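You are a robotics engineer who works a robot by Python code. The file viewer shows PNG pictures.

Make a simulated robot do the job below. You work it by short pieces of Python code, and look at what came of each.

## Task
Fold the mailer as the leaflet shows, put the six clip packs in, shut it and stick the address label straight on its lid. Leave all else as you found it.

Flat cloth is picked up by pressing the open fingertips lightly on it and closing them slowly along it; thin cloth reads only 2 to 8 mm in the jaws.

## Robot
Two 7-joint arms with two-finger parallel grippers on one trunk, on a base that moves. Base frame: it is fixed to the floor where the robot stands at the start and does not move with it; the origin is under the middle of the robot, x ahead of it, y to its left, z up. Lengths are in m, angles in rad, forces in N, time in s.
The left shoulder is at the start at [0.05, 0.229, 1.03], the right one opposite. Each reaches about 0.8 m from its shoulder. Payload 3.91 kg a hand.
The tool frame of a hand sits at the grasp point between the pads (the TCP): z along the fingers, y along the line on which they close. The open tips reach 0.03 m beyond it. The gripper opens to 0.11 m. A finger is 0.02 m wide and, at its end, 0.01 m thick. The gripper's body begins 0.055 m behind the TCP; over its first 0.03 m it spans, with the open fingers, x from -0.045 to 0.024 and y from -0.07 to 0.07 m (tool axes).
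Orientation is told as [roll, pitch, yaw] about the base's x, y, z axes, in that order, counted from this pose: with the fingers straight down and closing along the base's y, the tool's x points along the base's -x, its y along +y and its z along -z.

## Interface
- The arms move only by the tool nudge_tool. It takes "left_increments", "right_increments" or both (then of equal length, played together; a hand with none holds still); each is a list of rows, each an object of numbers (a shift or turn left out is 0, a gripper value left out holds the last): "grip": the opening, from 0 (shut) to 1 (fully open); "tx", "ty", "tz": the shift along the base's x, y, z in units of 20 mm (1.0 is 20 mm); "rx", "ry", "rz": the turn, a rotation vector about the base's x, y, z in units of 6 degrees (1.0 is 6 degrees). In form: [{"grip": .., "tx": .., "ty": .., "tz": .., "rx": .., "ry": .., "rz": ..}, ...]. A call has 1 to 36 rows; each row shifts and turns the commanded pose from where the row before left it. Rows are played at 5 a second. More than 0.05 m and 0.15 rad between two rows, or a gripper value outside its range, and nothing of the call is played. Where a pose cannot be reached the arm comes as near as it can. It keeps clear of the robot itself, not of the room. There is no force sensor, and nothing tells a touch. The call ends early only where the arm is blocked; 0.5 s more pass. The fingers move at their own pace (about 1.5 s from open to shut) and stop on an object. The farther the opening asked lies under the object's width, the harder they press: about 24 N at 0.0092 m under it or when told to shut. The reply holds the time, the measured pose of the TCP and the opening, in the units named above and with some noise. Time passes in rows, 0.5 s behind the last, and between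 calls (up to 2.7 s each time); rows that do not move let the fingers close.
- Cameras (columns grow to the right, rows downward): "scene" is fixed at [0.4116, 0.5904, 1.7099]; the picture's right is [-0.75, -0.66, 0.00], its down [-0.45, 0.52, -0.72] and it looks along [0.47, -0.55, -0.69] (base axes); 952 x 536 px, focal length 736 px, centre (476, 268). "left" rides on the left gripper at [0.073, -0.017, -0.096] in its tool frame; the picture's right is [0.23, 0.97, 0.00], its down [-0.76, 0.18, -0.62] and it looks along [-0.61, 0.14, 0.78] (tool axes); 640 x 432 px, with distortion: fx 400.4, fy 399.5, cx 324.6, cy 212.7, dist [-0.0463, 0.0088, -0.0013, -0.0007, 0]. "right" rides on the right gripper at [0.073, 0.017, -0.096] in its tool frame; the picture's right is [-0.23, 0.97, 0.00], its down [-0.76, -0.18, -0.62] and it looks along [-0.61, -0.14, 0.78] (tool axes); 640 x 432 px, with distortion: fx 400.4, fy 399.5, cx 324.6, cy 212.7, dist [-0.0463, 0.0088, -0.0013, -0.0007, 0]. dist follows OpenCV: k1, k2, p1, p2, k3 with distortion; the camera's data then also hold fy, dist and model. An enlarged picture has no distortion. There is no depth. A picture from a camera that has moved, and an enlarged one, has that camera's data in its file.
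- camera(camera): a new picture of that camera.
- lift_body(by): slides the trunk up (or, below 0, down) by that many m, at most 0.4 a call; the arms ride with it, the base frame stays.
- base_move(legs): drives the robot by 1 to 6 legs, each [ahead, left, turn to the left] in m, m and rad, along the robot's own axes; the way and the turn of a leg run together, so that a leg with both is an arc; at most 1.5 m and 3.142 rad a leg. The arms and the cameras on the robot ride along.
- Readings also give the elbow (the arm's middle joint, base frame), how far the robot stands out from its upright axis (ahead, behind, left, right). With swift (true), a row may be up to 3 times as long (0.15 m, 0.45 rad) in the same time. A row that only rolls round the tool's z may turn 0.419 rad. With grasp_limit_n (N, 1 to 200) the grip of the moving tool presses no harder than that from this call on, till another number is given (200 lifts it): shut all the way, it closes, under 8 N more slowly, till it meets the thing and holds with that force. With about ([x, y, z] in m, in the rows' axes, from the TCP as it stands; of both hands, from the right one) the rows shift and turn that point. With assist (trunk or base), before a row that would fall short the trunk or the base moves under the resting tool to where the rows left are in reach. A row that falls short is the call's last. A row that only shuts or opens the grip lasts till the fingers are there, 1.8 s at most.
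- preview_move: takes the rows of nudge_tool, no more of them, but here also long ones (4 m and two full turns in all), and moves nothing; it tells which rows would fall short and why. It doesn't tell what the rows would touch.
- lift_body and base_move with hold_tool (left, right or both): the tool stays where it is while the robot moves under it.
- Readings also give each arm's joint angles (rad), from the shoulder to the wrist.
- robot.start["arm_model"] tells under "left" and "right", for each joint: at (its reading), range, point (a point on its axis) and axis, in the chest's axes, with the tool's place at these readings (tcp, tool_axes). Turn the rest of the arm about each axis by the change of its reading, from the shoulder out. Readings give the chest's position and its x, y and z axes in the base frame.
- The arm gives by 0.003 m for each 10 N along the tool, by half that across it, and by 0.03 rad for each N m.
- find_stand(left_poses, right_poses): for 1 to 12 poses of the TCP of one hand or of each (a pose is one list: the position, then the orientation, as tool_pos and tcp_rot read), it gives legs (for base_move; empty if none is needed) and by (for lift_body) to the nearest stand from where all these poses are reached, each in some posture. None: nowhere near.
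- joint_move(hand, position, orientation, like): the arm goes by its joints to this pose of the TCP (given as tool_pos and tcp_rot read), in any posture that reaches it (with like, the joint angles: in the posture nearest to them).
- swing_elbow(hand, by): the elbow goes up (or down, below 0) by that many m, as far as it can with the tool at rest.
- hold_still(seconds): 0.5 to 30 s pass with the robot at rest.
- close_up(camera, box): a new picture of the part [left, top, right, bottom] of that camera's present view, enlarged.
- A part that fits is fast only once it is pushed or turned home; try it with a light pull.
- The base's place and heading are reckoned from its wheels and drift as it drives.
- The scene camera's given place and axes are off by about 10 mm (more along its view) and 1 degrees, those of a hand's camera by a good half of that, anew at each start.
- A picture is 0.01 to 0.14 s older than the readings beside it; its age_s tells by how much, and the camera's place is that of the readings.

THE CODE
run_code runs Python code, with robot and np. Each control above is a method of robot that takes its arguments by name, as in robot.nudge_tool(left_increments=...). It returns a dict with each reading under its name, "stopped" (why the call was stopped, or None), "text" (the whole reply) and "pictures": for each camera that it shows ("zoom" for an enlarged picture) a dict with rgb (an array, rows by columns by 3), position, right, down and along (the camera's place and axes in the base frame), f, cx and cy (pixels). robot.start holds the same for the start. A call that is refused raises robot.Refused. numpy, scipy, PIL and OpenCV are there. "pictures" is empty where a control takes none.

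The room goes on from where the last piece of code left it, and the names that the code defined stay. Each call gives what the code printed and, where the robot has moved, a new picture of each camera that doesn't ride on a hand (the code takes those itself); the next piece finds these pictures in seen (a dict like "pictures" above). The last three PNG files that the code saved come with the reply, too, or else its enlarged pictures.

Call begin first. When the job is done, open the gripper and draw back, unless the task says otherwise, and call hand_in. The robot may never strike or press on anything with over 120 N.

Request:
begin()

```text
The code runs in /workdir/runs/start0.
time_s: 0.0
left_tool_pos: [0.418, 0.2601, 1.0812]
left_tcp_rot: [0.0, -0.001, 0.001]
left_width: 0.1099
left_joint angles: [2.091, 0.885, -1.485, 1.665, -1.166, 2.011, -2.253]
left_elbow: [0.234, 0.4563, 1.1362]
right_tool_pos: [0.3263, -0.1309, 1.0696]
right_tcp_rot: [0.0, 0.0, 0.0]
right_width: 0.1102
right_joint angles: [1.899, 0.632, -1.14, 1.963, -1.038, 2.011, -1.628]
right_elbow: [0.2948, -0.3976, 1.1199]
trunk travel left (down, up): [-0.25, 0.253]
robot x, y, heading: [0.0007, -0.0018, -0.003]
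stands out: [0.464, 0.295, 0.521, 0.465]
chest position: [0.0006, 0.0002, 1.0299]
chest axes: [[1.0, 0.0, 0.0], [0.0, 1.0, 0.0], [0.0, 0.0, 1.0]]
at 0 s; pictures: scene
```

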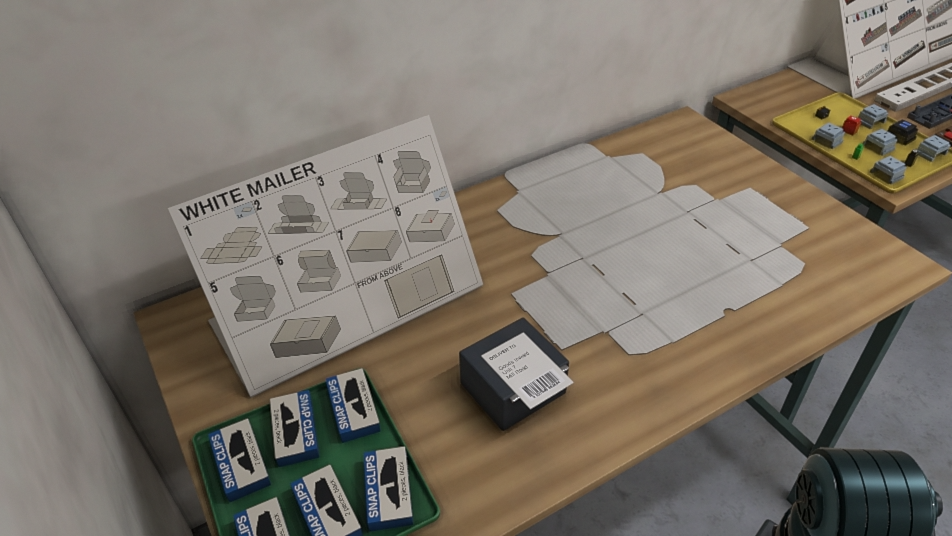

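```python
import json
print(robot.start.keys())
print(robot.start['text'])
print(robot.start['arm_model'])
from PIL import Image
def save(p,name):
    Image.fromarray(np.asarray(p['rgb']).astype(np.uint8)).save(name)
r=robot.close_up(camera='scene',box=[160,100,500,400]); save(r['pictures']['zoom'],'a.png')
print(r['pictures']['zoom']['rgb'].shape, {k:v for k,v in r['pictures']['zoom'].items() if k!='rgb'})
r=robot.close_up(camera='scene',box=[480,120,830,380]); save(r['pictures']['zoom'],'b.png')
```

```text
dict_keys(['stopped', 'text', 'time_s', 'left_tool_pos', 'left_tcp_rot', 'left_width', 'left_joint angles', 'left_elbow', 'right_tool_pos', 'right_tcp_rot', 'right_width', 'right_joint angles', 'right_elbow', 'trunk travel left (down, up)', 'robot x, y, heading', 'stands out', 'chest position', 'chest axes', 'pictures', 'arm_model'])
time_s: 0.0
left_tool_pos: [0.418, 0.2601, 1.0812]
left_tcp_rot: [0.0, -0.001, 0.001]
left_width: 0.1099
left_joint angles: [2.091, 0.885, -1.485, 1.665, -1.166, 2.011, -2.253]
left_elbow: [0.234, 0.4563, 1.1362]
right_tool_pos: [0.3263, -0.1309, 1.0696]
right_tcp_rot: [0.0, 0.0, 0.0]
right_width: 0.1102
right_joint angles: [1.899, 0.632, -1.14, 1.963, -1.038, 2.011, -1.628]
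right_elbow: [0.2948, -0.3976, 1.1199]
trunk travel left (down, up): [-0.25, 0.253]
robot x, y, heading: [0.0007, -0.0018, -0.003]
stands out: [0.464, 0.295, 0.521, 0.465]
chest position: [0.0006, 0.0002, 1.0299]
chest axes: [[1.0, 0.0, 0.0], [0.0, 1.0, 0.0], [0.0, 0.0, 1.0]]
{'left': {'at': [2.09143, 0.88418, -1.48562, 1.66574, -1.16501, 2.00992, -2.2527], 'range': [[-1.15192, 2.96706], [-0.40143, 2.56563], [-2.56563, 2.56563], [0.03491, 2.51327], [-2.86234, 2.86234], [-2.00713, 2.00713], [-3.00197, 3.00197]], 'point': [[0.05, 0.1646, 0.0], [0.05, 0.229, 0.0], [0.1011, 0.3009, 0.0293], [0.233, 0.4561, 0.1069], [0.3, 0.4029, 0.1548], [0.4165, 0.2597, 0.2416], [0.4165, 0.2597, 0.1866]], 'axis': [[0.0, -1.0, 0.0], [-0.4974, 0.0, 0.8675], [-0.5499, -0.7735, -0.3153], [0.5527, -0.0539, -0.8316], [-0.5713, 0.702, -0.4252], [0.7756, 0.6312, 0.0], [0.0, 0.0001, 1.0]], 'slides': [False, False, False, False, False, False, False], 'tcp': [0.4165, 0.2597, 0.0516], 'tool_axes': [[-1.0, -0.0012, 0.0], [-0.0012, 1.0, -0.0001], [0.0, -0.0001, -1.0]]}, 'right': {'at': [1.89962, 0.63111, -1.13987, 1.96332, -1.03917, 2.00992, -1.62752], 'range': [[-1.15192, 2.96706], [-0.40143, 2.56563], [-2.56563, 2.56563], [0.03491, 2.51327], [-2.86234, 2.86234], [-2.00713, 2.00713], [-3.00197, 3.00197]], 'point': [[0.05, -0.1646, 0.0], [0.05, -0.229, 0.0], [0.1211, -0.2839, 0.0242], [0.2943, -0.3973, 0.0922], [0.3163, -0.3158, 0.1422], [0.3269, -0.1315, 0.229], [0.3268, -0.1315, 0.174]], 'axis': [[0.0, -1.0, 0.0], [0.323, 0.0, -0.9464], [0.7641, -0.5901, 0.2607], [-0.5267, -0.3373, 0.7803], [0.0519, 0.9035, 0.4255], [-0.9984, 0.0571, 0.0005], [-0.0005, 0.0004, -1.0]], 'slides': [False, False, False, False, False, False, False], 'tcp': [0.3268, -0.1314, 0.039], 'tool_axes': [[-1.0, 0.0003, 0.0005], [0.0003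, 1.0, 0.0004], [-0.0005, 0.0004, -1.0]]}}
(536, 952, 3) {'position': array([0.4116, 0.5904, 1.7099]), 'right': array([-0.7546, -0.6562,  0.    ]), 'down': array([-0.4536,  0.5216, -0.7227]), 'along': array([ 0.4742, -0.5453, -0.6912]), 'f': 1315.6, 'cx': 736.9, 'cy': 300.2, 'age_s': 0.062}
at 0 s; pictures: a.png, b.png
```

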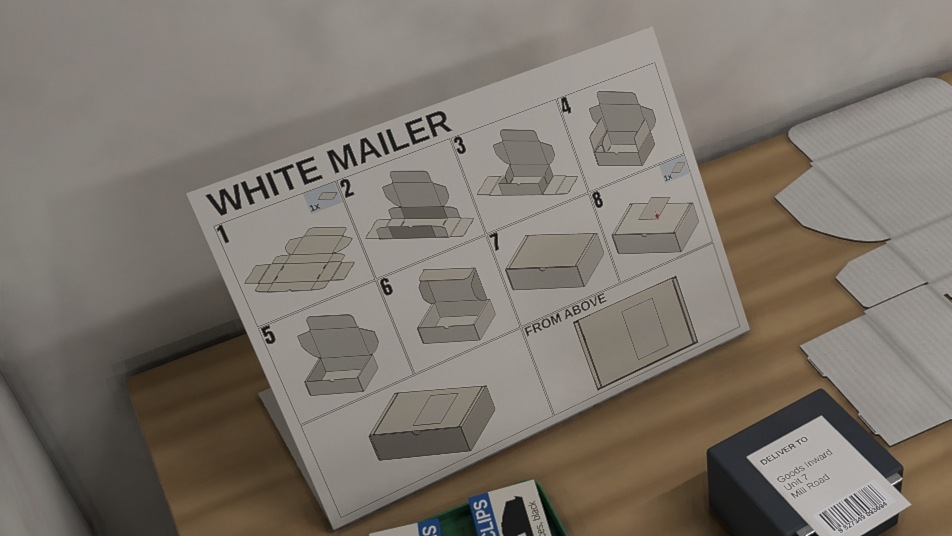

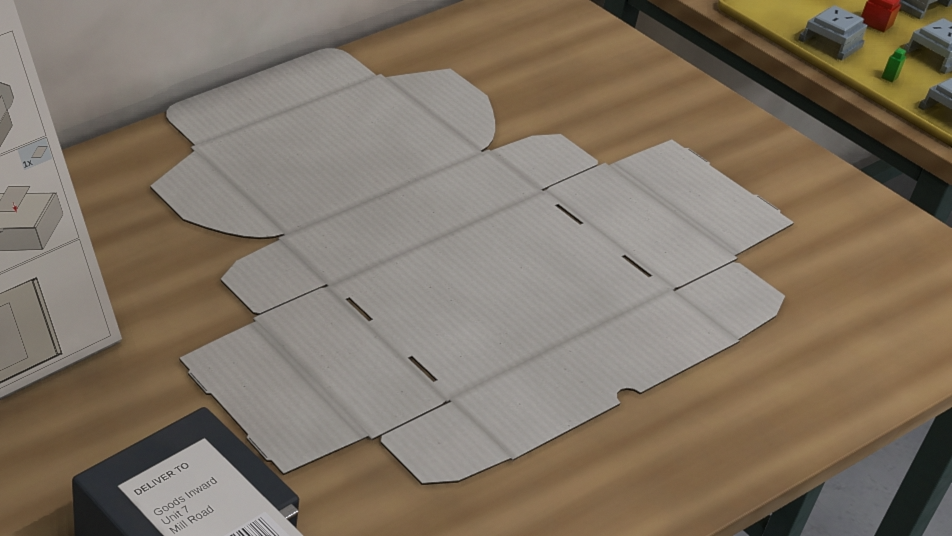

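```python
r=robot.close_up(camera='scene',box=[180,170,340,270]); save(r['pictures']['zoom'],'a.png')
r=robot.close_up(camera='scene',box=[315,135,475,225]); save(r['pictures']['zoom'],'b.png')
r=robot.close_up(camera='scene',box=[205,235,365,330]); save(r['pictures']['zoom'],'c.png')
```

```text
at 0 s; pictures: a.png, b.png, c.png
```

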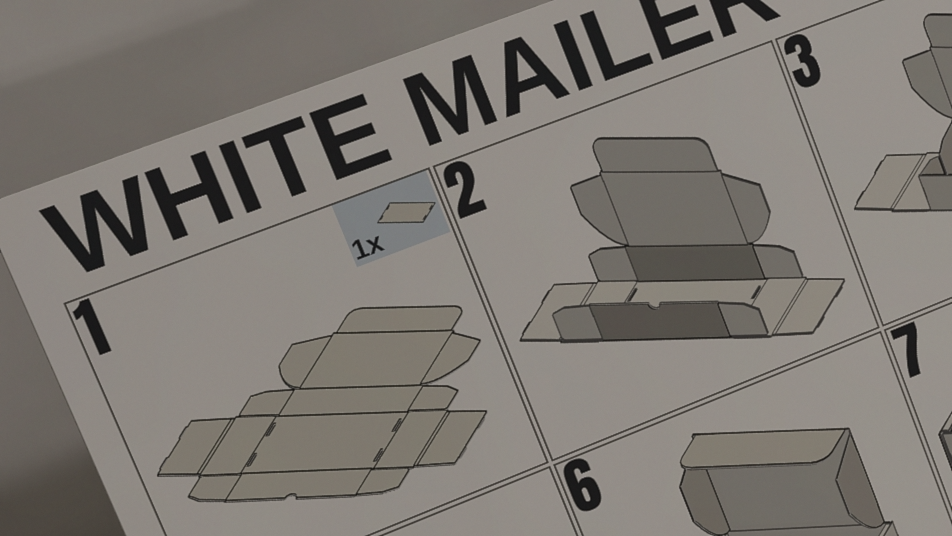

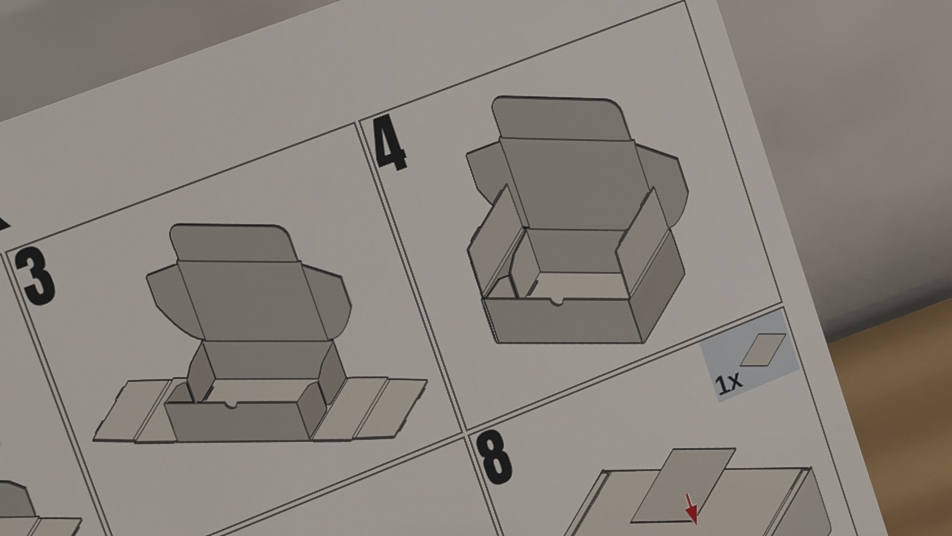

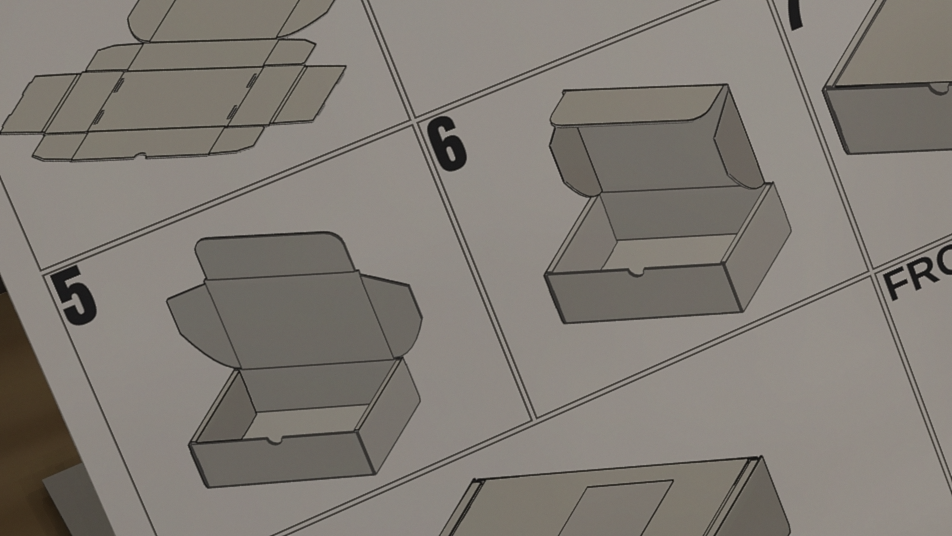

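```python
r=robot.close_up(camera='scene',box=[325,185,485,275]); save(r['pictures']['zoom'],'a.png')
r=robot.close_up(camera='scene',box=[250,240,480,380]); save(r['pictures']['zoom'],'b.png')
r=robot.close_up(camera='scene',box=[420,300,640,440]); save(r['pictures']['zoom'],'c.png')
```

```text
at 0 s; pictures: a.png, b.png, c.png
```

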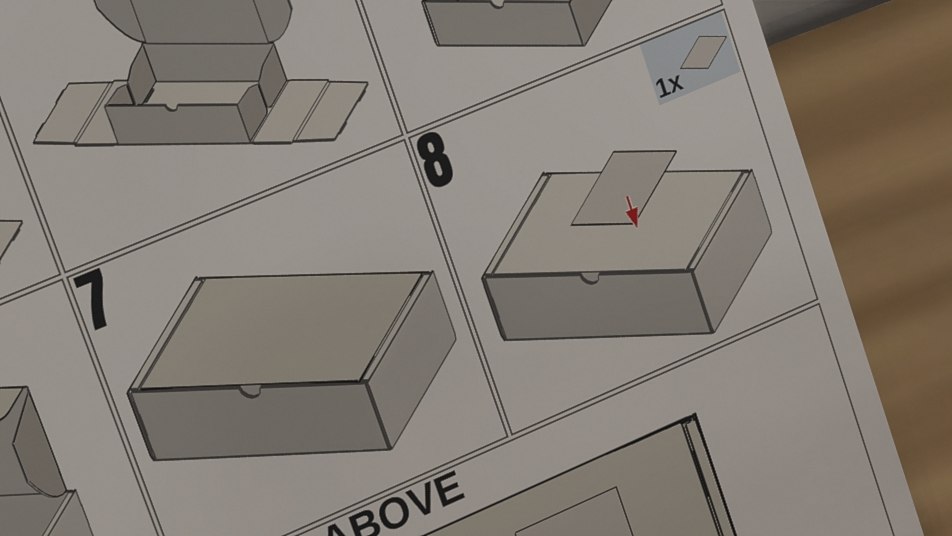

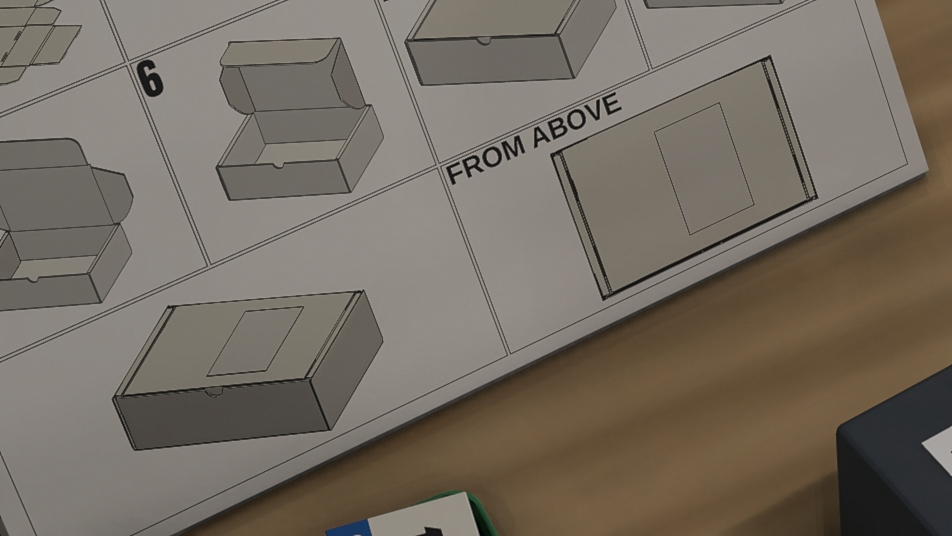

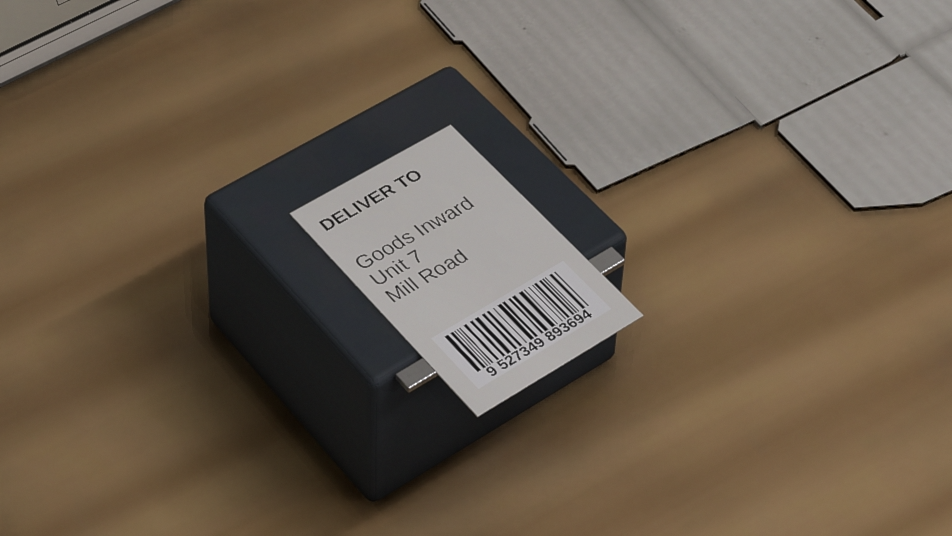

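```python
r=robot.camera(camera='left'); save(r['pictures']['left'],'a.png'); L0=r['pictures']['left']
print({k:v for k,v in L0.items() if k!='rgb'})
r=robot.camera(camera='right'); save(r['pictures']['right'],'b.png'); R0=r['pictures']['right']
print({k:v for k,v in R0.items() if k!='rgb'})
print(r['text'])
S0=robot.start['pictures']['scene']
print({k:v for k,v in S0.items() if k!='rgb'})
```

```text
{'position': array([0.3433, 0.2434, 1.1779]), 'right': array([-2.279e-01,  9.737e-01,  1.000e-04]), 'down': array([0.7621, 0.1782, 0.6224]), 'along': array([ 0.606 ,  0.142 , -0.7827]), 'f': 400.4, 'cx': 324.6, 'cy': 212.7, 'fy': 399.5, 'dist': array([-0.0463,  0.0088, -0.0013, -0.0007,  0.    ]), 'model': 'radial', 'age_s': 0.05}
{'position': array([ 0.2547, -0.115 ,  1.1644]), 'right': array([2.263e-01, 9.741e-01, 1.000e-04]), 'down': array([ 0.7622, -0.1771,  0.6226]), 'along': array([ 0.6064, -0.1408, -0.7826]), 'f': 400.4, 'cx': 324.6, 'cy': 212.7, 'fy': 399.5, 'dist': array([-0.0463,  0.0088, -0.0013, -0.0007,  0.    ]), 'model': 'radial', 'age_s': 0.052}
taken
{'position': array([0.4116, 0.5904, 1.7099]), 'right': array([-0.7546, -0.6562,  0.    ]), 'down': array([-0.4536,  0.5216, -0.7227]), 'along': array([ 0.4742, -0.5453, -0.6912]), 'f': 736.3, 'cx': 476.0, 'cy': 268.0, 'age_s': 0.062}
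at 0 s; pictures: a.png, b.png
```

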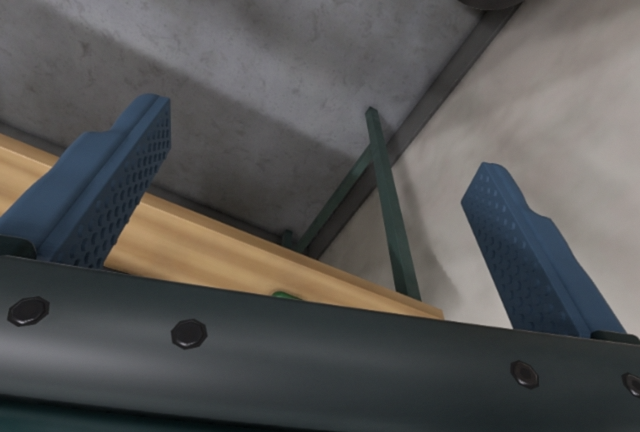

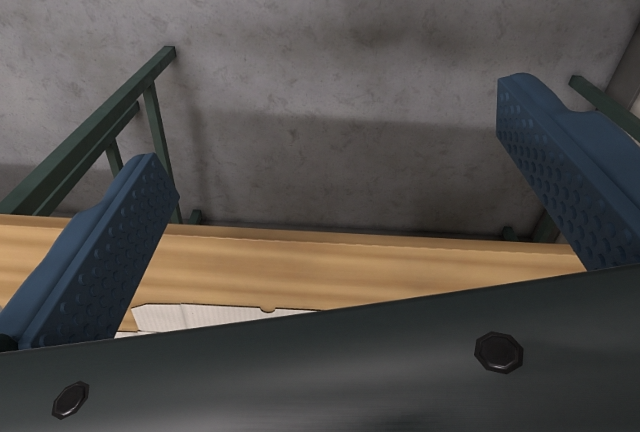

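```python
import cv2
from scipy.spatial.transform import Rotation as Rot
np.set_printoptions(precision=4,suppress=True,linewidth=160)
def ray(p,u,v):
    fy=p.get('fy',p['f'])
    if 'dist' in p and p['dist'] is not None:
        K=np.array([[p['f'],0,p['cx']],[0,fy,p['cy']],[0,0,1]])
        x,y=cv2.undistortPoints(np.array([[[u,v]]],float),K,np.array(p['dist'],float))[0,0]
    else:
        x=(u-p['cx'])/p['f']; y=(v-p['cy'])/fy
    d=np.array(p['along'])+x*np.array(p['right'])+y*np.array(p['down'])
    return np.array(p['position'],float), d/np.linalg.norm(d)
def onz(p,u,v,z):
    o,d=ray(p,u,v); return o+d*(z-o[2])/d[2]
def proj(p,P):
    P=np.atleast_2d(np.array(P,float))-np.array(p['position'])
    x=P@np.array(p['right']); y=P@np.array(p['down']); z=P@np.array(p['along'])
    x=x/z;y=y/z
    if 'dist' in p and p['dist'] is not None:
        k1,k2,p1,p2,k3=p['dist']; r2=x*x+y*y
        s=1+k1*r2+k2*r2*r2+k3*r2**3
        x,y=x*s+2*p1*x*y+p2*(r2+2*x*x), y*s+p1*(r2+2*y*y)+2*p2*x*y
    return np.stack([p['cx']+p['f']*x,p['cy']+p.get('fy',p['f'])*y],1)
def tri(obs):
    A=np.zeros((3,3));b=np.zeros(3);rs=[]
    for p,u,v in obs:
        o,d=ray(p,u,v);M=np.eye(3)-np.outer(d,d);A+=M;b+=M@o;rs.append((o,M))
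    X=np.linalg.solve(A,b)
    return X,[float(np.linalg.norm(M@(X-o))) for o,M in rs]
print(tri([(S0,730,312),(R0,267,311)]))
print(tri([(S0,803,262),(R0,131,308)]))
for z in (0.75,):
    for n,uv in dict(notch=(730,312),tFL=(520,530),tFR=(950,272),tBR=(690,107),tBL=(135,310),slot1=(599,270),slot2=(629,298),slot3=(700,222),slot4=(732,247),lidtip=(548,156),printer=(503,430),tray=(440,512)).items():
        print(n,onz(S0,*uv,z))
```

```text
(array([ 0.63  , -0.2746,  0.8537]), [0.0011930188073573547, 0.0011930188073573883])
(array([ 0.5864, -0.4403,  0.8619]), [0.006331872486242425, 0.006331872486242692])
notch [ 0.6557 -0.3775  0.75  ]
tFL [0.6826 0.1866 0.75  ]
tFR [ 0.3922 -0.742   0.75  ]
tBR [ 1.049 -0.94   0.75 ]
tBL [1.4572 0.313  0.75  ]
slot1 [ 0.892  -0.3146  0.75  ]
slot2 [ 0.8098 -0.2893  0.75  ]
slot3 [ 0.8172 -0.5648  0.75  ]
slot4 [ 0.7333 -0.538   0.75  ]
lidtip [ 1.1868 -0.5471  0.75  ]
printer [0.8031 0.0771 0.75  ]
tray [0.7837 0.2394 0.75  ]
at 0 s; pictures: none, as the robot has not moved
```

```python
def topview(p,z,x0,x1,y0,y1,res=0.001,grid=0.05,name=None):
    # image: up=+x, left=+y
    xs=np.arange(x1,x0,-res); ys=np.arange(y1,y0,-res)
    X,Y=np.meshgrid(xs,ys,indexing='ij')
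    P=np.stack([X.ravel(),Y.ravel(),np.full(X.size,z)],1)
    uv=proj(p,P).astype(np.float32)
    img=cv2.remap(np.asarray(p['rgb']).astype(np.uint8),uv[:,0].reshape(X.shape),uv[:,1].reshape(X.shape),cv2.INTER_CUBIC)
    img=np.ascontiguousarray(img)
    if grid:
        for gx in np.arange(np.ceil(x0/grid)*grid,x1,grid):
            i=int(round((x1-gx)/res)); cv2.line(img,(0,i),(8,i),(255,255,0),1); cv2.putText(img,'%.2f'%gx,(10,i+4),0,0.35,(255,255,0),1)
            for gy in np.arange(np.ceil(y0/grid)*grid,y1,grid):
                j=int(round((y1-gy)/res)); cv2.circle(img,(j,i),1,(255,0,0),-1)
        for gy in np.arange(np.ceil(y0/grid)*grid,y1,grid):
            j=int(round((y1-gy)/res)); cv2.putText(img,'%.2f'%gy,(j-14,12),0,0.33,(255,255,0),1)
    if name: Image.fromarray(img).save(name)
    return img
topview(S0,0.855,0.3,1.4,-0.85,0.45,res=0.0012,grid=0.1,name='a.png');
```

```text
at 0 s; pictures: a.png
```

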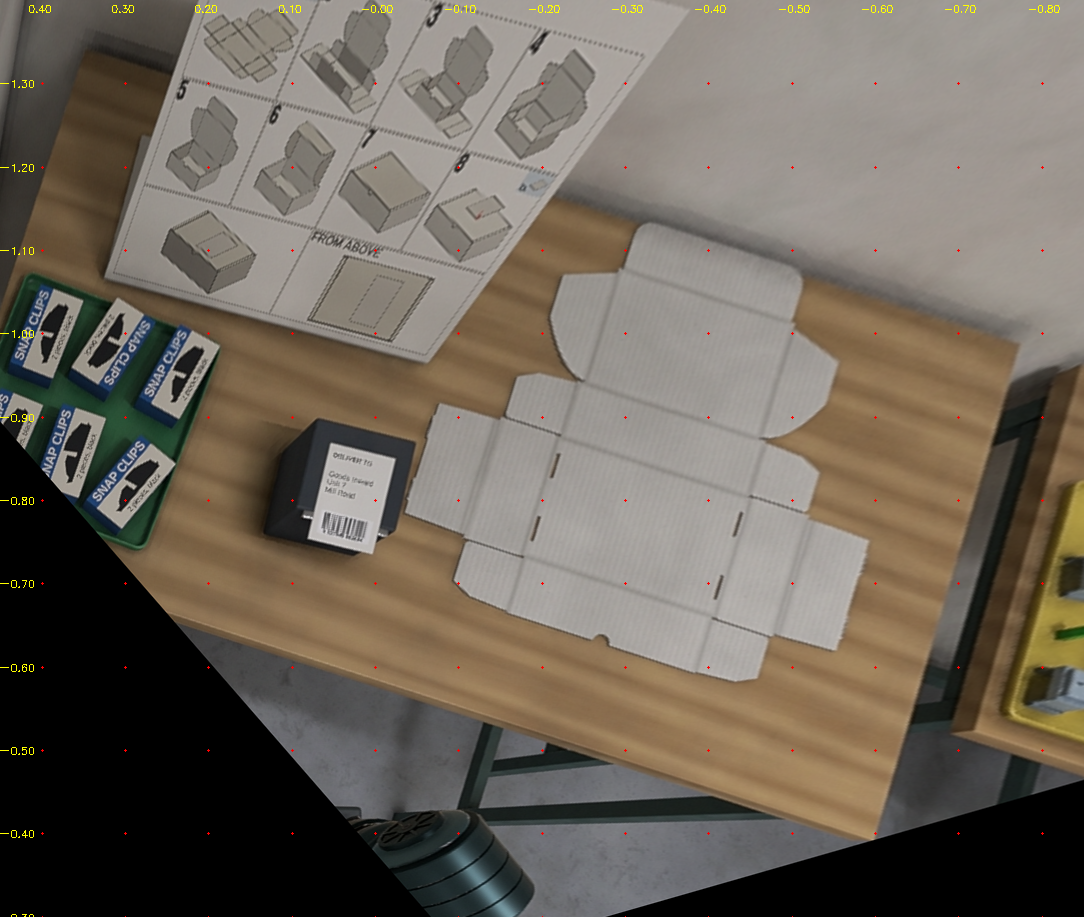

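```python
for uv in [(170,50),(575,80),(195,215),(508,230)]: print(uv,onz(R0,*uv,0))
for uv in [(371,108),(288,235)]: print(uv,onz(L0,*uv,0))
for n,uv in dict(tFL=(515,533),tFR=(949,271),tBR=(690,107),tBL=(135,310)).items():
    print(n,onz(S0,*uv,0.855))
for uv in [(5,220),(300,236),(580,252)]: print('edge',onz(R0,*uv,0.855))
for uv in [(5,140),(200,225),(440,315)]: print('edgeL',onz(L0,*uv,0.855))
r=robot.close_up(camera='scene',box=[650,250,952,536]); save(r['pictures']['zoom'],'a.png')
r=robot.close_up(camera='scene',box=[490,130,680,260]); save(r['pictures']['zoom'],'b.png')
r=robot.close_up(camera='scene',box=[640,170,820,330]); save(r['pictures']['zoom'],'c.png')
```

```text
(170, 50) [ 0.4833 -0.6175  0.    ]
(575, 80) [0.8323 0.5207 0.    ]
(195, 215) [ 1.058  -0.8003  0.    ]
(508, 230) [1.4031 0.3513 0.    ]
(371, 108) [0.8153 0.5028 0.    ]
(288, 235) [1.3975 0.3425 0.    ]
tFL [0.6551 0.2378 0.855 ]
tFR [ 0.3963 -0.5977  0.855 ]
tBR [ 0.9793 -0.7726  0.855 ]
tBL [1.3428 0.3434 0.855 ]
edge [ 0.4298 -0.4933  0.855 ]
edge [ 0.5188 -0.2025  0.855 ]
edge [0.6118 0.0894 0.855 ]
edgeL [ 0.5772 -0.0043  0.855 ]
edgeL [0.6397 0.1771 0.855 ]
edgeL [0.7258 0.4879 0.855 ]
at 0 s; pictures: a.png, b.png, c.png
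```

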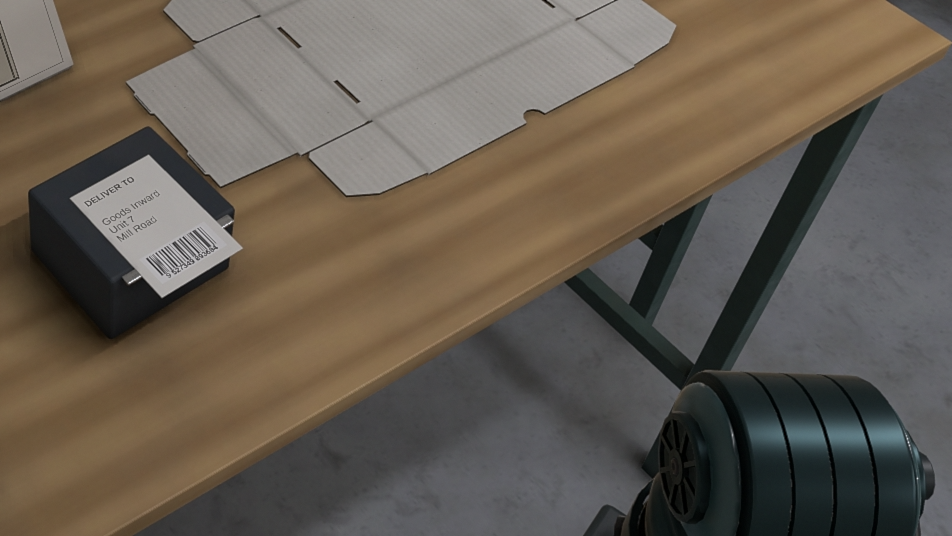

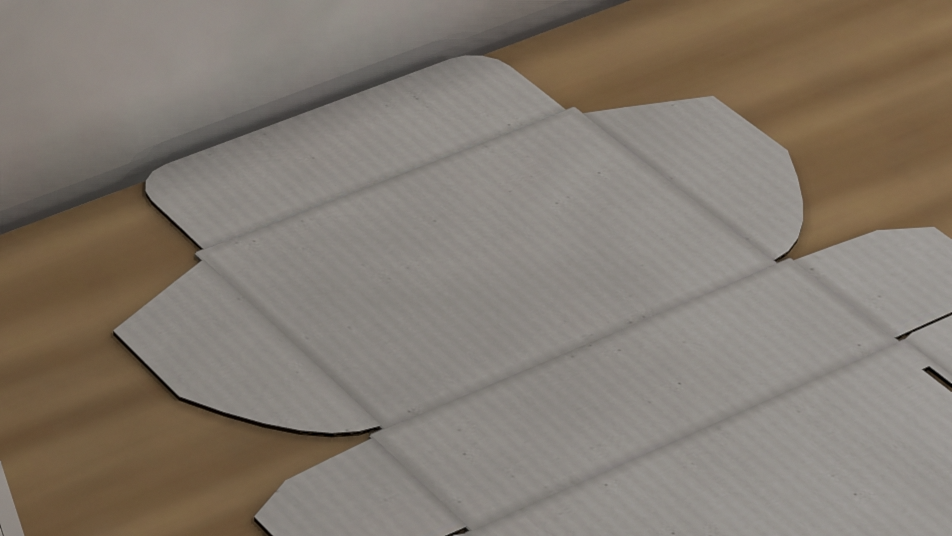

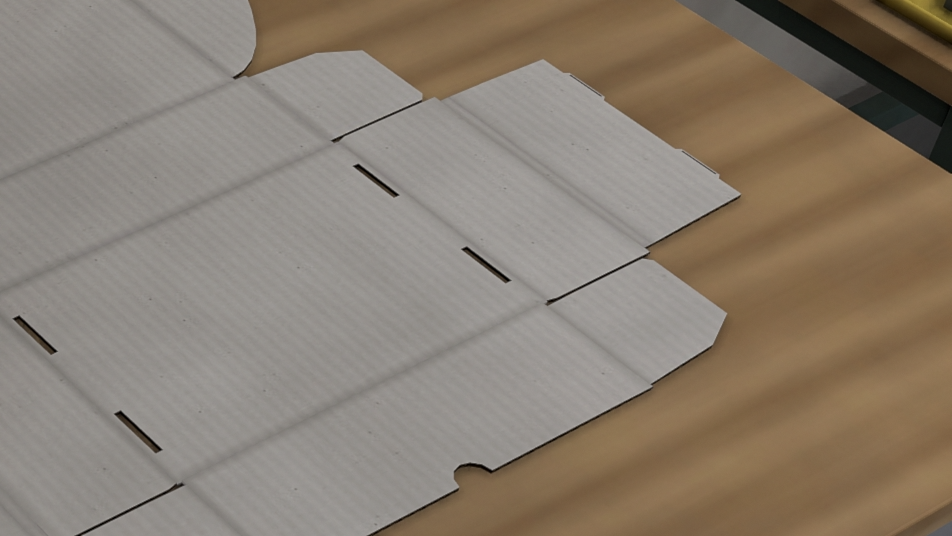

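```python
RD=np.diag([-1.,1,-1])
def R_of(rpy): return Rot.from_euler('xyz',rpy).as_matrix()@RD
def rpy_of(R): return Rot.from_matrix(R@RD.T).as_euler('xyz')
ST={'last':robot.start}
CMD={}
def meas(h,r=None):
    r=r or ST['last']
    return np.array(r[h+'_tool_pos'],float),R_of(r[h+'_tcp_rot'])
def sync(r=None,hands=('left','right')):
    if r is not None: ST['last']=r
    for h in hands: CMD[h]=meas(h)
sync()
r=robot.lift_body(by=0.15); sync(r); print(r['text'])
rows=[{'rz':-1.25} for i in range(16)]
p=robot.preview_move(left_increments=rows); print(p['text']); print(p.keys())
```

```text
time_s: 2.4
left_tool_pos: [0.4169, 0.2598, 1.2312]
left_tcp_rot: [0.0, -0.001, 0.001]
left_width: 0.1099
left_joint angles: [2.093, 0.883, -1.485, 1.663, -1.166, 2.011, -2.253]
left_elbow: [0.232, 0.4564, 1.2816]
right_tool_pos: [0.3264, -0.1315, 1.2184]
right_tcp_rot: [0.0, 0.0, 0.0]
right_width: 0.1102
right_joint angles: [1.902, 0.63, -1.14, 1.96, -1.038, 2.012, -1.628]
right_elbow: [0.2946, -0.3976, 1.2725]
trunk travel left (down, up): [-0.4, 0.103]
robot x, y, heading: [0.0007, -0.0018, -0.003]
stands out: [0.465, 0.295, 0.521, 0.465]
chest position: [0.0002, 0.0, 1.1778]
chest axes: [[1.0, 0.0, -0.0001], [0.0, 1.0, 0.0], [0.0001, 0.0, 1.0]]
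left hand would fall short: row 7, 8, 9, 10, 11, 12, 13, 14, 15, 16 (row 7: joint 6, 7 at its end (1 is at the shoulder); short by 0.001 m and 0.122 rad; another posture of the arm reaches the last pose; with assist the robot looks for a place from which the rows are in reach)
dict_keys(['stopped', 'text', 'left hand would fall short', 'pictures'])
at 2 s; pictures: scene
```

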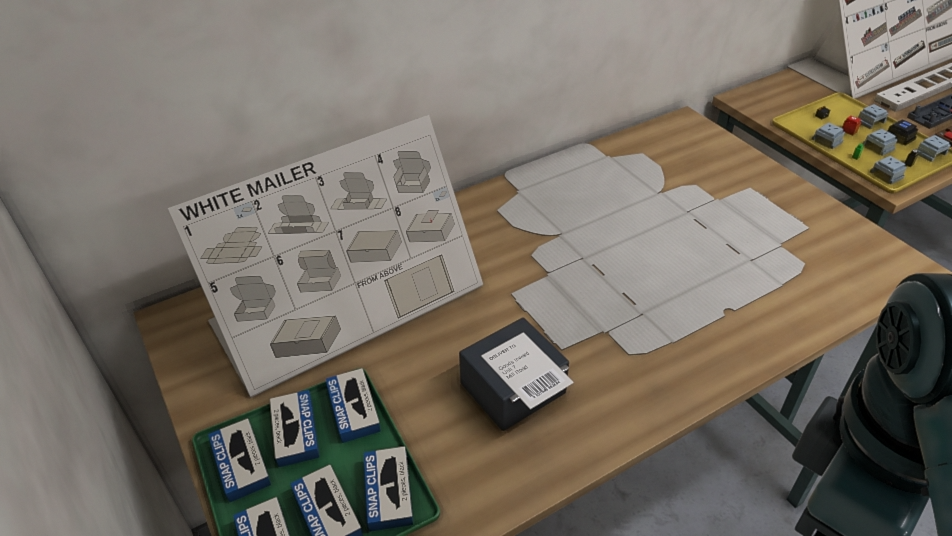

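```python
AM=robot.start['arm_model']
def chest(r=None):
    r=r or ST['last']
    return np.array(r['chest position'],float),np.array(r['chest axes'],float).T
def fk_chest(h,q,full=False):
    m=AM[h]; R=np.eye(3); t=np.zeros(3); pts=[];axs=[]
    for i in range(7):
        a=np.array(m['axis'][i],float); a/=np.linalg.norm(a); p=np.array(m['point'][i],float)
        pts.append(R@p+t); axs.append(R@a)
        Ri=Rot.from_rotvec(a*(q[i]-m['at'][i])).as_matrix()
        t=t+R@(p-Ri@p); R=R@Ri
    P=R@np.array(m['tcp'])+t; RR=R@np.array(m['tool_axes'],float).T
    if full: return P,RR,np.array(pts),np.array(axs)
    return P,RR
def fk(h,q,r=None,full=False):
    c,C=chest(r)
    P,R,pts,axs=fk_chest(h,q,True)
    if full: return C@P+c,C@R,pts@C.T+c,axs@C.T
    return C@P+c,C@R
def plan_rows(h,wps,step=0.02,rstep=0.1,start=None):
    pass
def interp(p0,R0,p1,R1,n):
    rv=Rot.from_matrix(R1@R0.T).as_rotvec()
    return [(p0+(p1-p0)*k/n,Rot.from_rotvec(rv*k/n).as_matrix()@R0) for k in range(1,n+1)]
def nsteps(p0,R0,p1,R1,step,rstep):
    return max(1,int(np.ceil(np.linalg.norm(p1-p0)/step-1e-6)),int(np.ceil(Rot.from_matrix(R1@R0.T).magnitude()/rstep-1e-6)))
def to_rows(cur,poses):
    rows=[];p0,R0=cur
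    for it in poses:
        p,R=it[0],it[1]
        d=(p-p0)/0.02; rv=Rot.from_matrix(R@R0.T).as_rotvec()/np.radians(6)
        row=dict(tx=float(d[0]),ty=float(d[1]),tz=float(d[2]),rx=float(rv[0]),ry=float(rv[1]),rz=float(rv[2]))
        if len(it)>2 and it[2] is not None: row['grip']=float(it[2])
        rows.append(row); p0,R0=p,R
    return rows
LOG=[]
def play(left=None,right=None,quiet=False,**kw):
    # lists of (p,R[,grip]) world poses, one per row
    n=max(len(left or []),len(right or []))
    seq={}
    for h,s in (('left',left),('right',right)):
        if s: seq[h]=list(s)+[s[-1][:2]]*(n-len(s))
    for i in range(0,n,36):
        args={h+'_increments':to_rows(CMD[h],s[i:i+36]) for h,s in seq.items()}
        r=robot.nudge_tool(**args,**kw); ST['last']=r; LOG.append(r['text'])
        extra=[k for k in r if k not in robot.start and k!='pictures']
        if r['stopped'] or extra:
            print('STOP/EXTRA:',r['stopped'],{k:r[k] for k in extra})
        if r['stopped'] or any('short' in k for k in extra):
            sync(r,hands=list(seq)); report(); return False
        for h,s in seq.items(): CMD[h]=s[min(i+36,n)-1][:2]
    if not quiet: report(list(seq))
    return True
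def report(hands=('left','right')):
    r=ST['last']
    for h in hands:
        p,R=meas(h)
        print(h,'pos',p,'err mm',np.round((p-CMD[h][0])*1000,1),'rot err',np.round(Rot.from_matrix(R@CMD[h][1].T).as_rotvec(),3),'w',r[h+'_width'],'q',r[h+'_joint angles'])
r=ST['last']
for h in ('left','right'): print(fk(h,r[h+'_joint angles']),meas(h)[0])
p,R=CMD['left']
R1=R_of([0,0,np.pi*0.99])
play(left=interp(p,R,p,R1,24))
print(ST['last']['text']); print(ST['last']['pictures'].keys())
r=robot.camera(camera='left'); save(r['pictures']['left'],'a.png'); L1=r['pictures']['left']
```

```text
(array([0.4171, 0.2598, 1.2304]), array([[-1.    , -0.0024,  0.0018],
       [-0.0024,  1.    ,  0.    ],
       [-0.0018,  0.    , -1.    ]])) [0.4169 0.2598 1.2312]
(array([ 0.3272, -0.1315,  1.2178]), array([[-1.    ,  0.0009, -0.0006],
       [ 0.0009,  1.    , -0.0003],
       [ 0.0006, -0.0003, -1.    ]])) [ 0.3264 -0.1315  1.2184]
STOP/EXTRA: None {"left joints allow a turn about the tool's z of": [3.84, -2.443]}
left pos [0.4165 0.2596 1.2315] err mm [-0.4 -0.2  0.3] rot err [-0.001  0.004  0.002] w 0.1099 q [2.543, 0.812, -2.122, 1.665, -0.93, 1.735, 0.693]
time_s: 7.6
left_tool_pos: [0.4165, 0.2596, 1.2315]
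left_tcp_rot: [0.001, -0.004, 3.112]
left_width: 0.1099
left_joint angles: [2.543, 0.812, -2.122, 1.665, -0.93, 1.735, 0.693]
left_elbow: [0.1842, 0.4422, 1.3602]
right_tool_pos: [0.327, -0.1313, 1.2188]
right_tcp_rot: [0.0, 0.0, 0.0]
right_width: 0.1102
right_joint angles: [1.899, 0.632, -1.141, 1.965, -1.04, 2.009, -1.628]
right_elbow: [0.2935, -0.3985, 1.2731]
left joints allow a turn about the tool's z of: [3.84, -2.443]
trunk travel left (down, up): [-0.4, 0.103]
robot x, y, heading: [0.0007, -0.0018, -0.003]
stands out: [0.518, 0.295, 0.515, 0.466]
chest position: [-0.0009, 0.001, 1.181]
chest axes: [[1.0, 0.0, 0.0], [0.0, 1.0, 0.0], [0.0, 0.0, 1.0]]
dict_keys([])
at 8 s; pictures: scene, a.png
```

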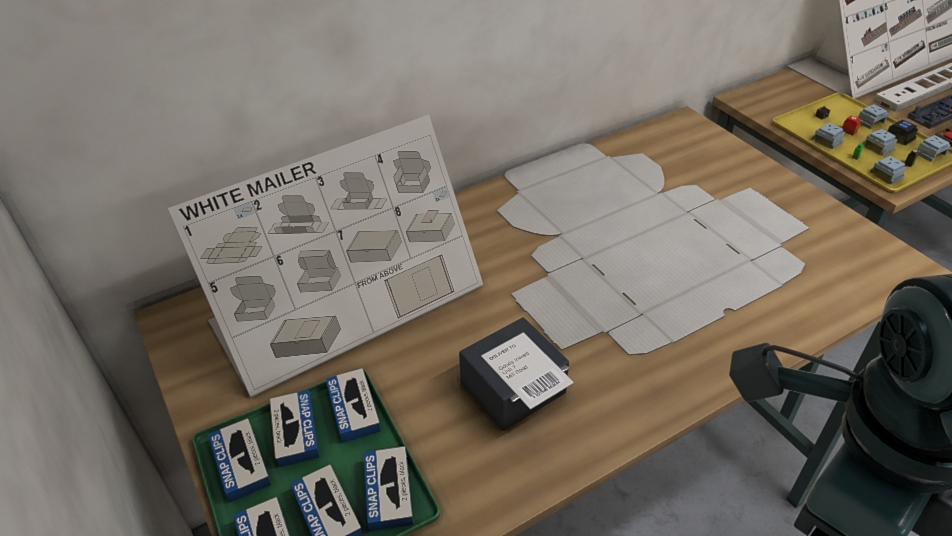

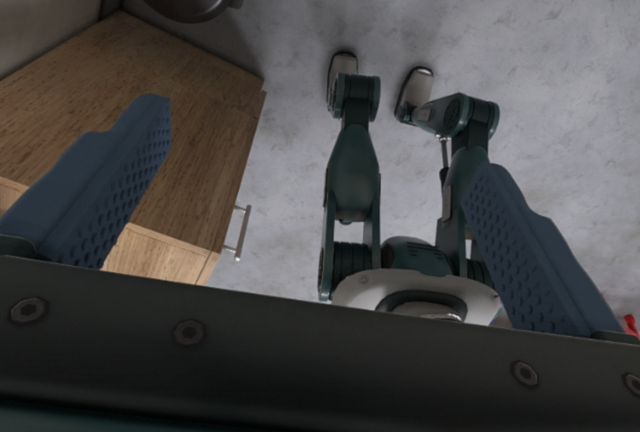

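```python
def play(left=None,right=None,quiet=False,**kw):
    n=max(len(left or []),len(right or []))
    seq={}
    for h,s in (('left',left),('right',right)):
        if s: seq[h]=list(s)+[s[-1][:2]]*(n-len(s))
    for i in range(0,n,36):
        args={h+'_increments':to_rows(CMD[h],s[i:i+36]) for h,s in seq.items()}
        r=robot.nudge_tool(**args,**kw); ST['last']=r; LOG.append(r['text'])
        extra=[k for k in r if k not in robot.start and k!='pictures' and 'allow a turn' not in k]
        if r['stopped'] or extra:
            print('STOP/EXTRA:',r['stopped'],{k:r[k] for k in extra})
        if r['stopped'] or any('short' in k for k in extra):
            sync(r,hands=list(seq)); report(); raise RuntimeError('stopped')
        for h,s in seq.items(): CMD[h]=s[min(i+36,n)-1][:2]
    if not quiet: report(list(seq))
    return True
print(onz(L1,345,55,0.0),onz(L1,420,70,0.0), onz(L1,355,80,0.4), onz(L1,410,270,0.95))
r=robot.base_move(legs=[[0,0,-0.290],[0.25,-0.06,0]]); sync(r); print(r['text'])
r=robot.camera(camera='left'); save(r['pictures']['left'],'a.png')
r=robot.camera(camera='right'); save(r['pictures']['right'],'b.png')
```

```text
[0.1034 0.1275 0.    ] [ 0.1064 -0.1276 -0.    ] [0.1681 0.1353 0.4   ] [0.1183 0.0793 0.95  ]
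time_s: 10.2
left_tool_pos: [0.6963, -0.0085, 1.2322]
left_tcp_rot: [0.001, -0.002, 2.807]
left_width: 0.1099
left_joint angles: [2.545, 0.813, -2.121, 1.667, -0.932, 1.735, 0.689]
left_elbow: [0.5291, 0.2374, 1.3604]
right_tool_pos: [0.4943, -0.3563, 1.2172]
right_tcp_rot: [0.002, 0.002, -0.302]
right_width: 0.1102
right_joint angles: [1.897, 0.632, -1.141, 1.963, -1.04, 2.009, -1.628]
right_elbow: [0.3805, -0.6017, 1.2714]
trunk travel left (down, up): [-0.401, 0.102]
robot x, y, heading: [0.219, -0.1311, -0.298]
stands out: [0.52, 0.295, 0.515, 0.466]
chest position: [0.2225, -0.133, 1.1807]
chest axes: [[0.955, -0.2966, -0.002], [0.2966, 0.955, 0.0008], [0.0017, -0.0014, 1.0]]
at 10 s; pictures: scene, a.png, b.png
```

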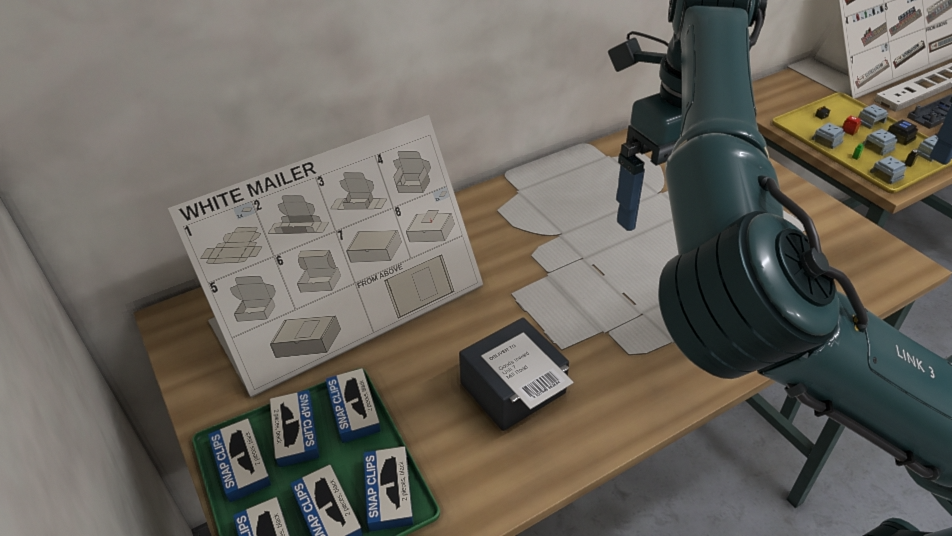

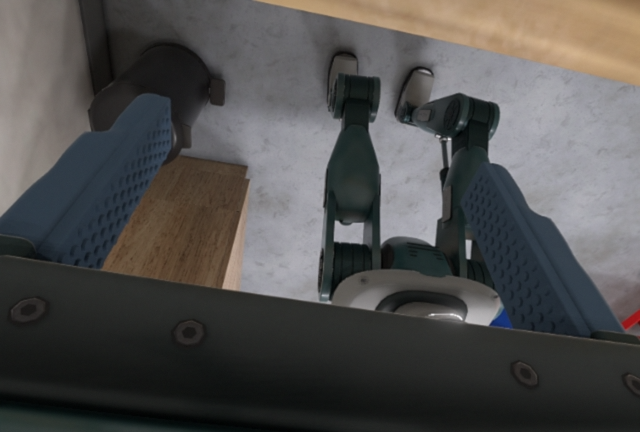

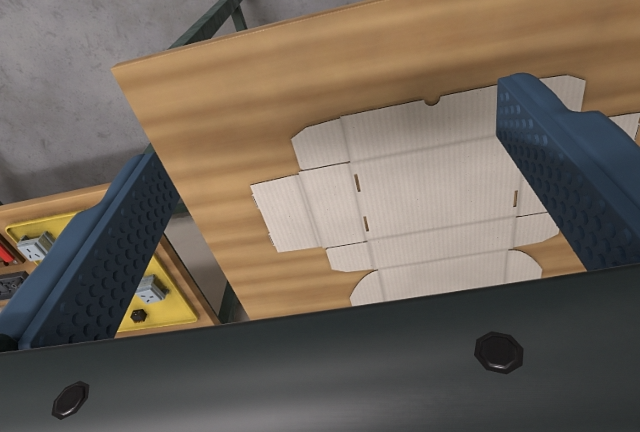

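```python
TH=-0.293; Z0=0.855
def RW(): return Rot.from_euler('z',TH).as_matrix()
def W2B(p): return RW()@np.array(p,float)+np.array([0,0,Z0])
def B2W(p): return (np.array(p,float)-np.array([0,0,Z0]))@RW()
def unit(v): v=np.array(v,float); return v/np.linalg.norm(v)
def ori(z,x):
    z=unit(z); x=np.array(x,float); x=unit(x-z*(x@z)); return np.stack([x,np.cross(z,x),z],1)
def rot(axis,deg): return Rot.from_rotvec(unit(axis)*np.radians(deg)).as_matrix()
def down(camdeg):  # fingers down, camera side toward this azimuth (0=ahead, 90=left,180=toward robot)
    a=np.radians(camdeg); return ori([0,0,-1],[np.cos(a),np.sin(a),0])
def cur(h): return B2W(CMD[h][0]),RW().T@CMD[h][1]
def measW(h):
    p,R=meas(h); return B2W(p),RW().T@R
def toB(seq): return [(W2B(s[0]),RW()@s[1])+tuple(s[2:]) for s in seq] if seq else None
def path(h,wps,step=0.03,rstep=0.13,start=None):
    p0,R0=start or cur(h); out=[]
    for w in wps:
        p1=np.array(w[0],float); R1=w[1] if len(w)>1 and w[1] is not None else R0
        n=nsteps(p0,R0,p1,R1,step,rstep); seg=interp(p0,R0,p1,R1,n)
        if len(w)>2 and w[2] is not None: seg=[s+(w[2],) for s in seg]
        out+=seg; p0,R0=p1,R1
    return out
def playW(left=None,right=None,**kw): return play(toB(left),toB(right),**kw)
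def go(h,*wps,step=0.03,rstep=0.13,**kw): return playW(**{h:path(h,wps,step,rstep)},**kw)
def prev(h,seq):
    s=toB(seq); k=max(1,int(np.ceil(len(s)/36))); s=s[k-1::k]+([s[-1]] if len(s)%k else [])
    if len(s)>36: s=s[:35]+[s[-1]]
    t=robot.preview_move(**{h+'_increments':to_rows(CMD[h],s)})['text']; return t
def report(hands=('left','right')):
    r=ST['last']
    for h in hands:
        p,R=measW(h); pc,Rc=cur(h)
        print(h,'W',p,'err mm',np.round((p-pc)*1000,1),'roterr',np.round(Rot.from_matrix(R@Rc.T).as_rotvec(),3),'w',r[h+'_width'],'q',r[h+'_joint angles'],'elb',np.round(B2W(r[h+'_elbow']),2))
def picW(p):
    q=dict(p); q['position']=B2W(p['position'])
    for k in ('right','down','along'): q[k]=RW().T@np.array(p[k])
    return q
PICS=[]
def snap(cam,name=None,box=None):
    r=robot.camera(camera=cam) if box is None else robot.close_up(camera=cam,box=box)
    p=r['pictures'][cam if box is None else 'zoom']; p=picW(p); p['cam']=cam
    if name: save(p,name)
    PICS.append(p); return p
report(); print(B2W(ST['last']['chest position']))
calR=[]
calR.append(snap('right'))
views=[([0.72,-0.10,0.22],rot([0,1,0],8)@down(180)),
       ([0.70,-0.22,0.15],rot([0,1,0],10)@down(180)),
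       ([0.78,-0.20,0.18],down(135)),
       ([0.78,-0.05,0.20],rot([1,0,0],-10)@down(90)),
       ([0.76,-0.15,0.20],down(230)),
       ([0.78,-0.18,0.18],down(270))]
for v in views: print(prev('right',path('right',[v])))
```

```text
left W [0.6691 0.193  0.3772] err mm [0. 0. 0.] roterr [0. 0. 0.] w 0.1099 q [2.545, 0.813, -2.121, 1.667, -0.932, 1.735, 0.689] elb [0.44 0.38 0.51]
right W [ 0.5761 -0.1983  0.3622] err mm [0. 0. 0.] roterr [0. 0. 0.] w 0.1102 q [1.897, 0.632, -1.141, 1.963, -1.04, 2.009, -1.628] elb [ 0.54 -0.47  0.42]
[ 0.2514 -0.0631  0.3257]
every row is in reach
every row is in reach
every row is in reach
every row is in reach
every row is in reach
right hand would fall short: row 9, 10, 11, 12, 13 (row 9: joint 7 at its end (1 is at the shoulder); short by 0.012 m and 0.07 rad; another posture of the arm reaches the last pose; with assist the robot looks for a place from which the rows are in reach)
at 10 s; pictures: scene
```

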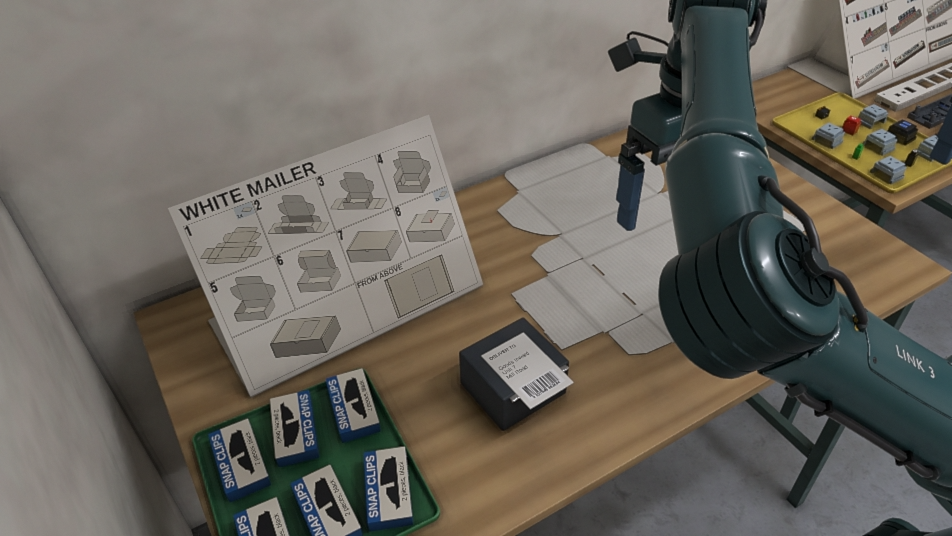

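```python
def mosaic(ps,name,cols=2,scale=1.0):
    ims=[np.asarray(p['rgb'] if isinstance(p,dict) else p).astype(np.uint8) for p in ps]
    h=max(i.shape[0] for i in ims); w=max(i.shape[1] for i in ims)
    rows=int(np.ceil(len(ims)/cols)); M=np.zeros((rows*h,cols*w,3),np.uint8)
    for k,i in enumerate(ims): M[(k//cols)*h:(k//cols)*h+i.shape[0],(k%cols)*w:(k%cols)*w+i.shape[1]]=i
    if scale!=1: M=cv2.resize(M,None,fx=scale,fy=scale,interpolation=cv2.INTER_AREA)
    Image.fromarray(M).save(name)
views=[([0.72,-0.10,0.24],rot([0,1,0],12)@down(180)),
       ([0.72,-0.20,0.14],rot([0,1,0],10)@down(180)),
       ([0.74,-0.02,0.22],down(225)@np.eye(3)),
       ([0.72,-0.08,0.20],down(135)),
       ([0.80,-0.06,0.20],down(90)),
       ([0.83,-0.12,0.20],down(20))]
views[2]=([0.72,-0.18,0.20],down(225))
for v in views:
    t=prev('right',path('right',[v]))
    if 'every' not in t: print(t); continue
    go('right',v); robot.hold_still(seconds=0.5); calR.append(snap('right'))
mosaic(calR[1:],'a.png')
```

```text
right W [ 0.7189 -0.0982  0.241 ] err mm [-1.1  1.8  1. ] roterr [-0.002 -0.002  0.001] w 0.1102 q [1.792, 0.236, -1.581, 1.292, -1.19, 1.77, -2.059] elb [ 0.6  -0.35  0.39]
right W [ 0.7186 -0.1976  0.1405] err mm [-1.4  2.4  0.5] roterr [-0.001 -0.001  0.003] w 0.1102 q [1.651, 0.541, -1.686, 1.546, -1.354, 1.595, -2.157] elb [ 0.57 -0.44  0.35]
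right W [ 0.7186 -0.1794  0.2019] err mm [-1.4  0.6  1.9] roterr [-0.001 -0.002  0.001] w 0.1102 q [1.752, 0.545, -1.602, 1.658, -1.412, 1.616, -2.822] elb [ 0.57 -0.44  0.38]
right W [ 0.7171 -0.0775  0.2018] err mm [-2.9  2.5  1.8] roterr [ 0.001 -0.001 -0.001] w 0.1102 q [1.813, 0.248, -1.686, 1.484, -1.333, 1.536, -1.145] elb [ 0.59 -0.35  0.4 ]
right W [ 0.798  -0.0564  0.201 ] err mm [-2.   3.6  1. ] roterr [ 0.     0.007 -0.004] w 0.1102 q [1.784, 0.026, -1.731, 0.965, -1.302, 1.571, -0.653] elb [ 0.6  -0.28  0.39]
right W [ 0.8278 -0.1189  0.2021] err mm [-2.2  1.1  2.1] roterr [0.008 0.003 0.002] w 0.1102 q [1.82, 0.124, -1.833, 0.934, -1.229, 1.536, 0.412] elb [ 0.6  -0.31  0.4 ]
at 26 s; pictures: scene, a.png
```

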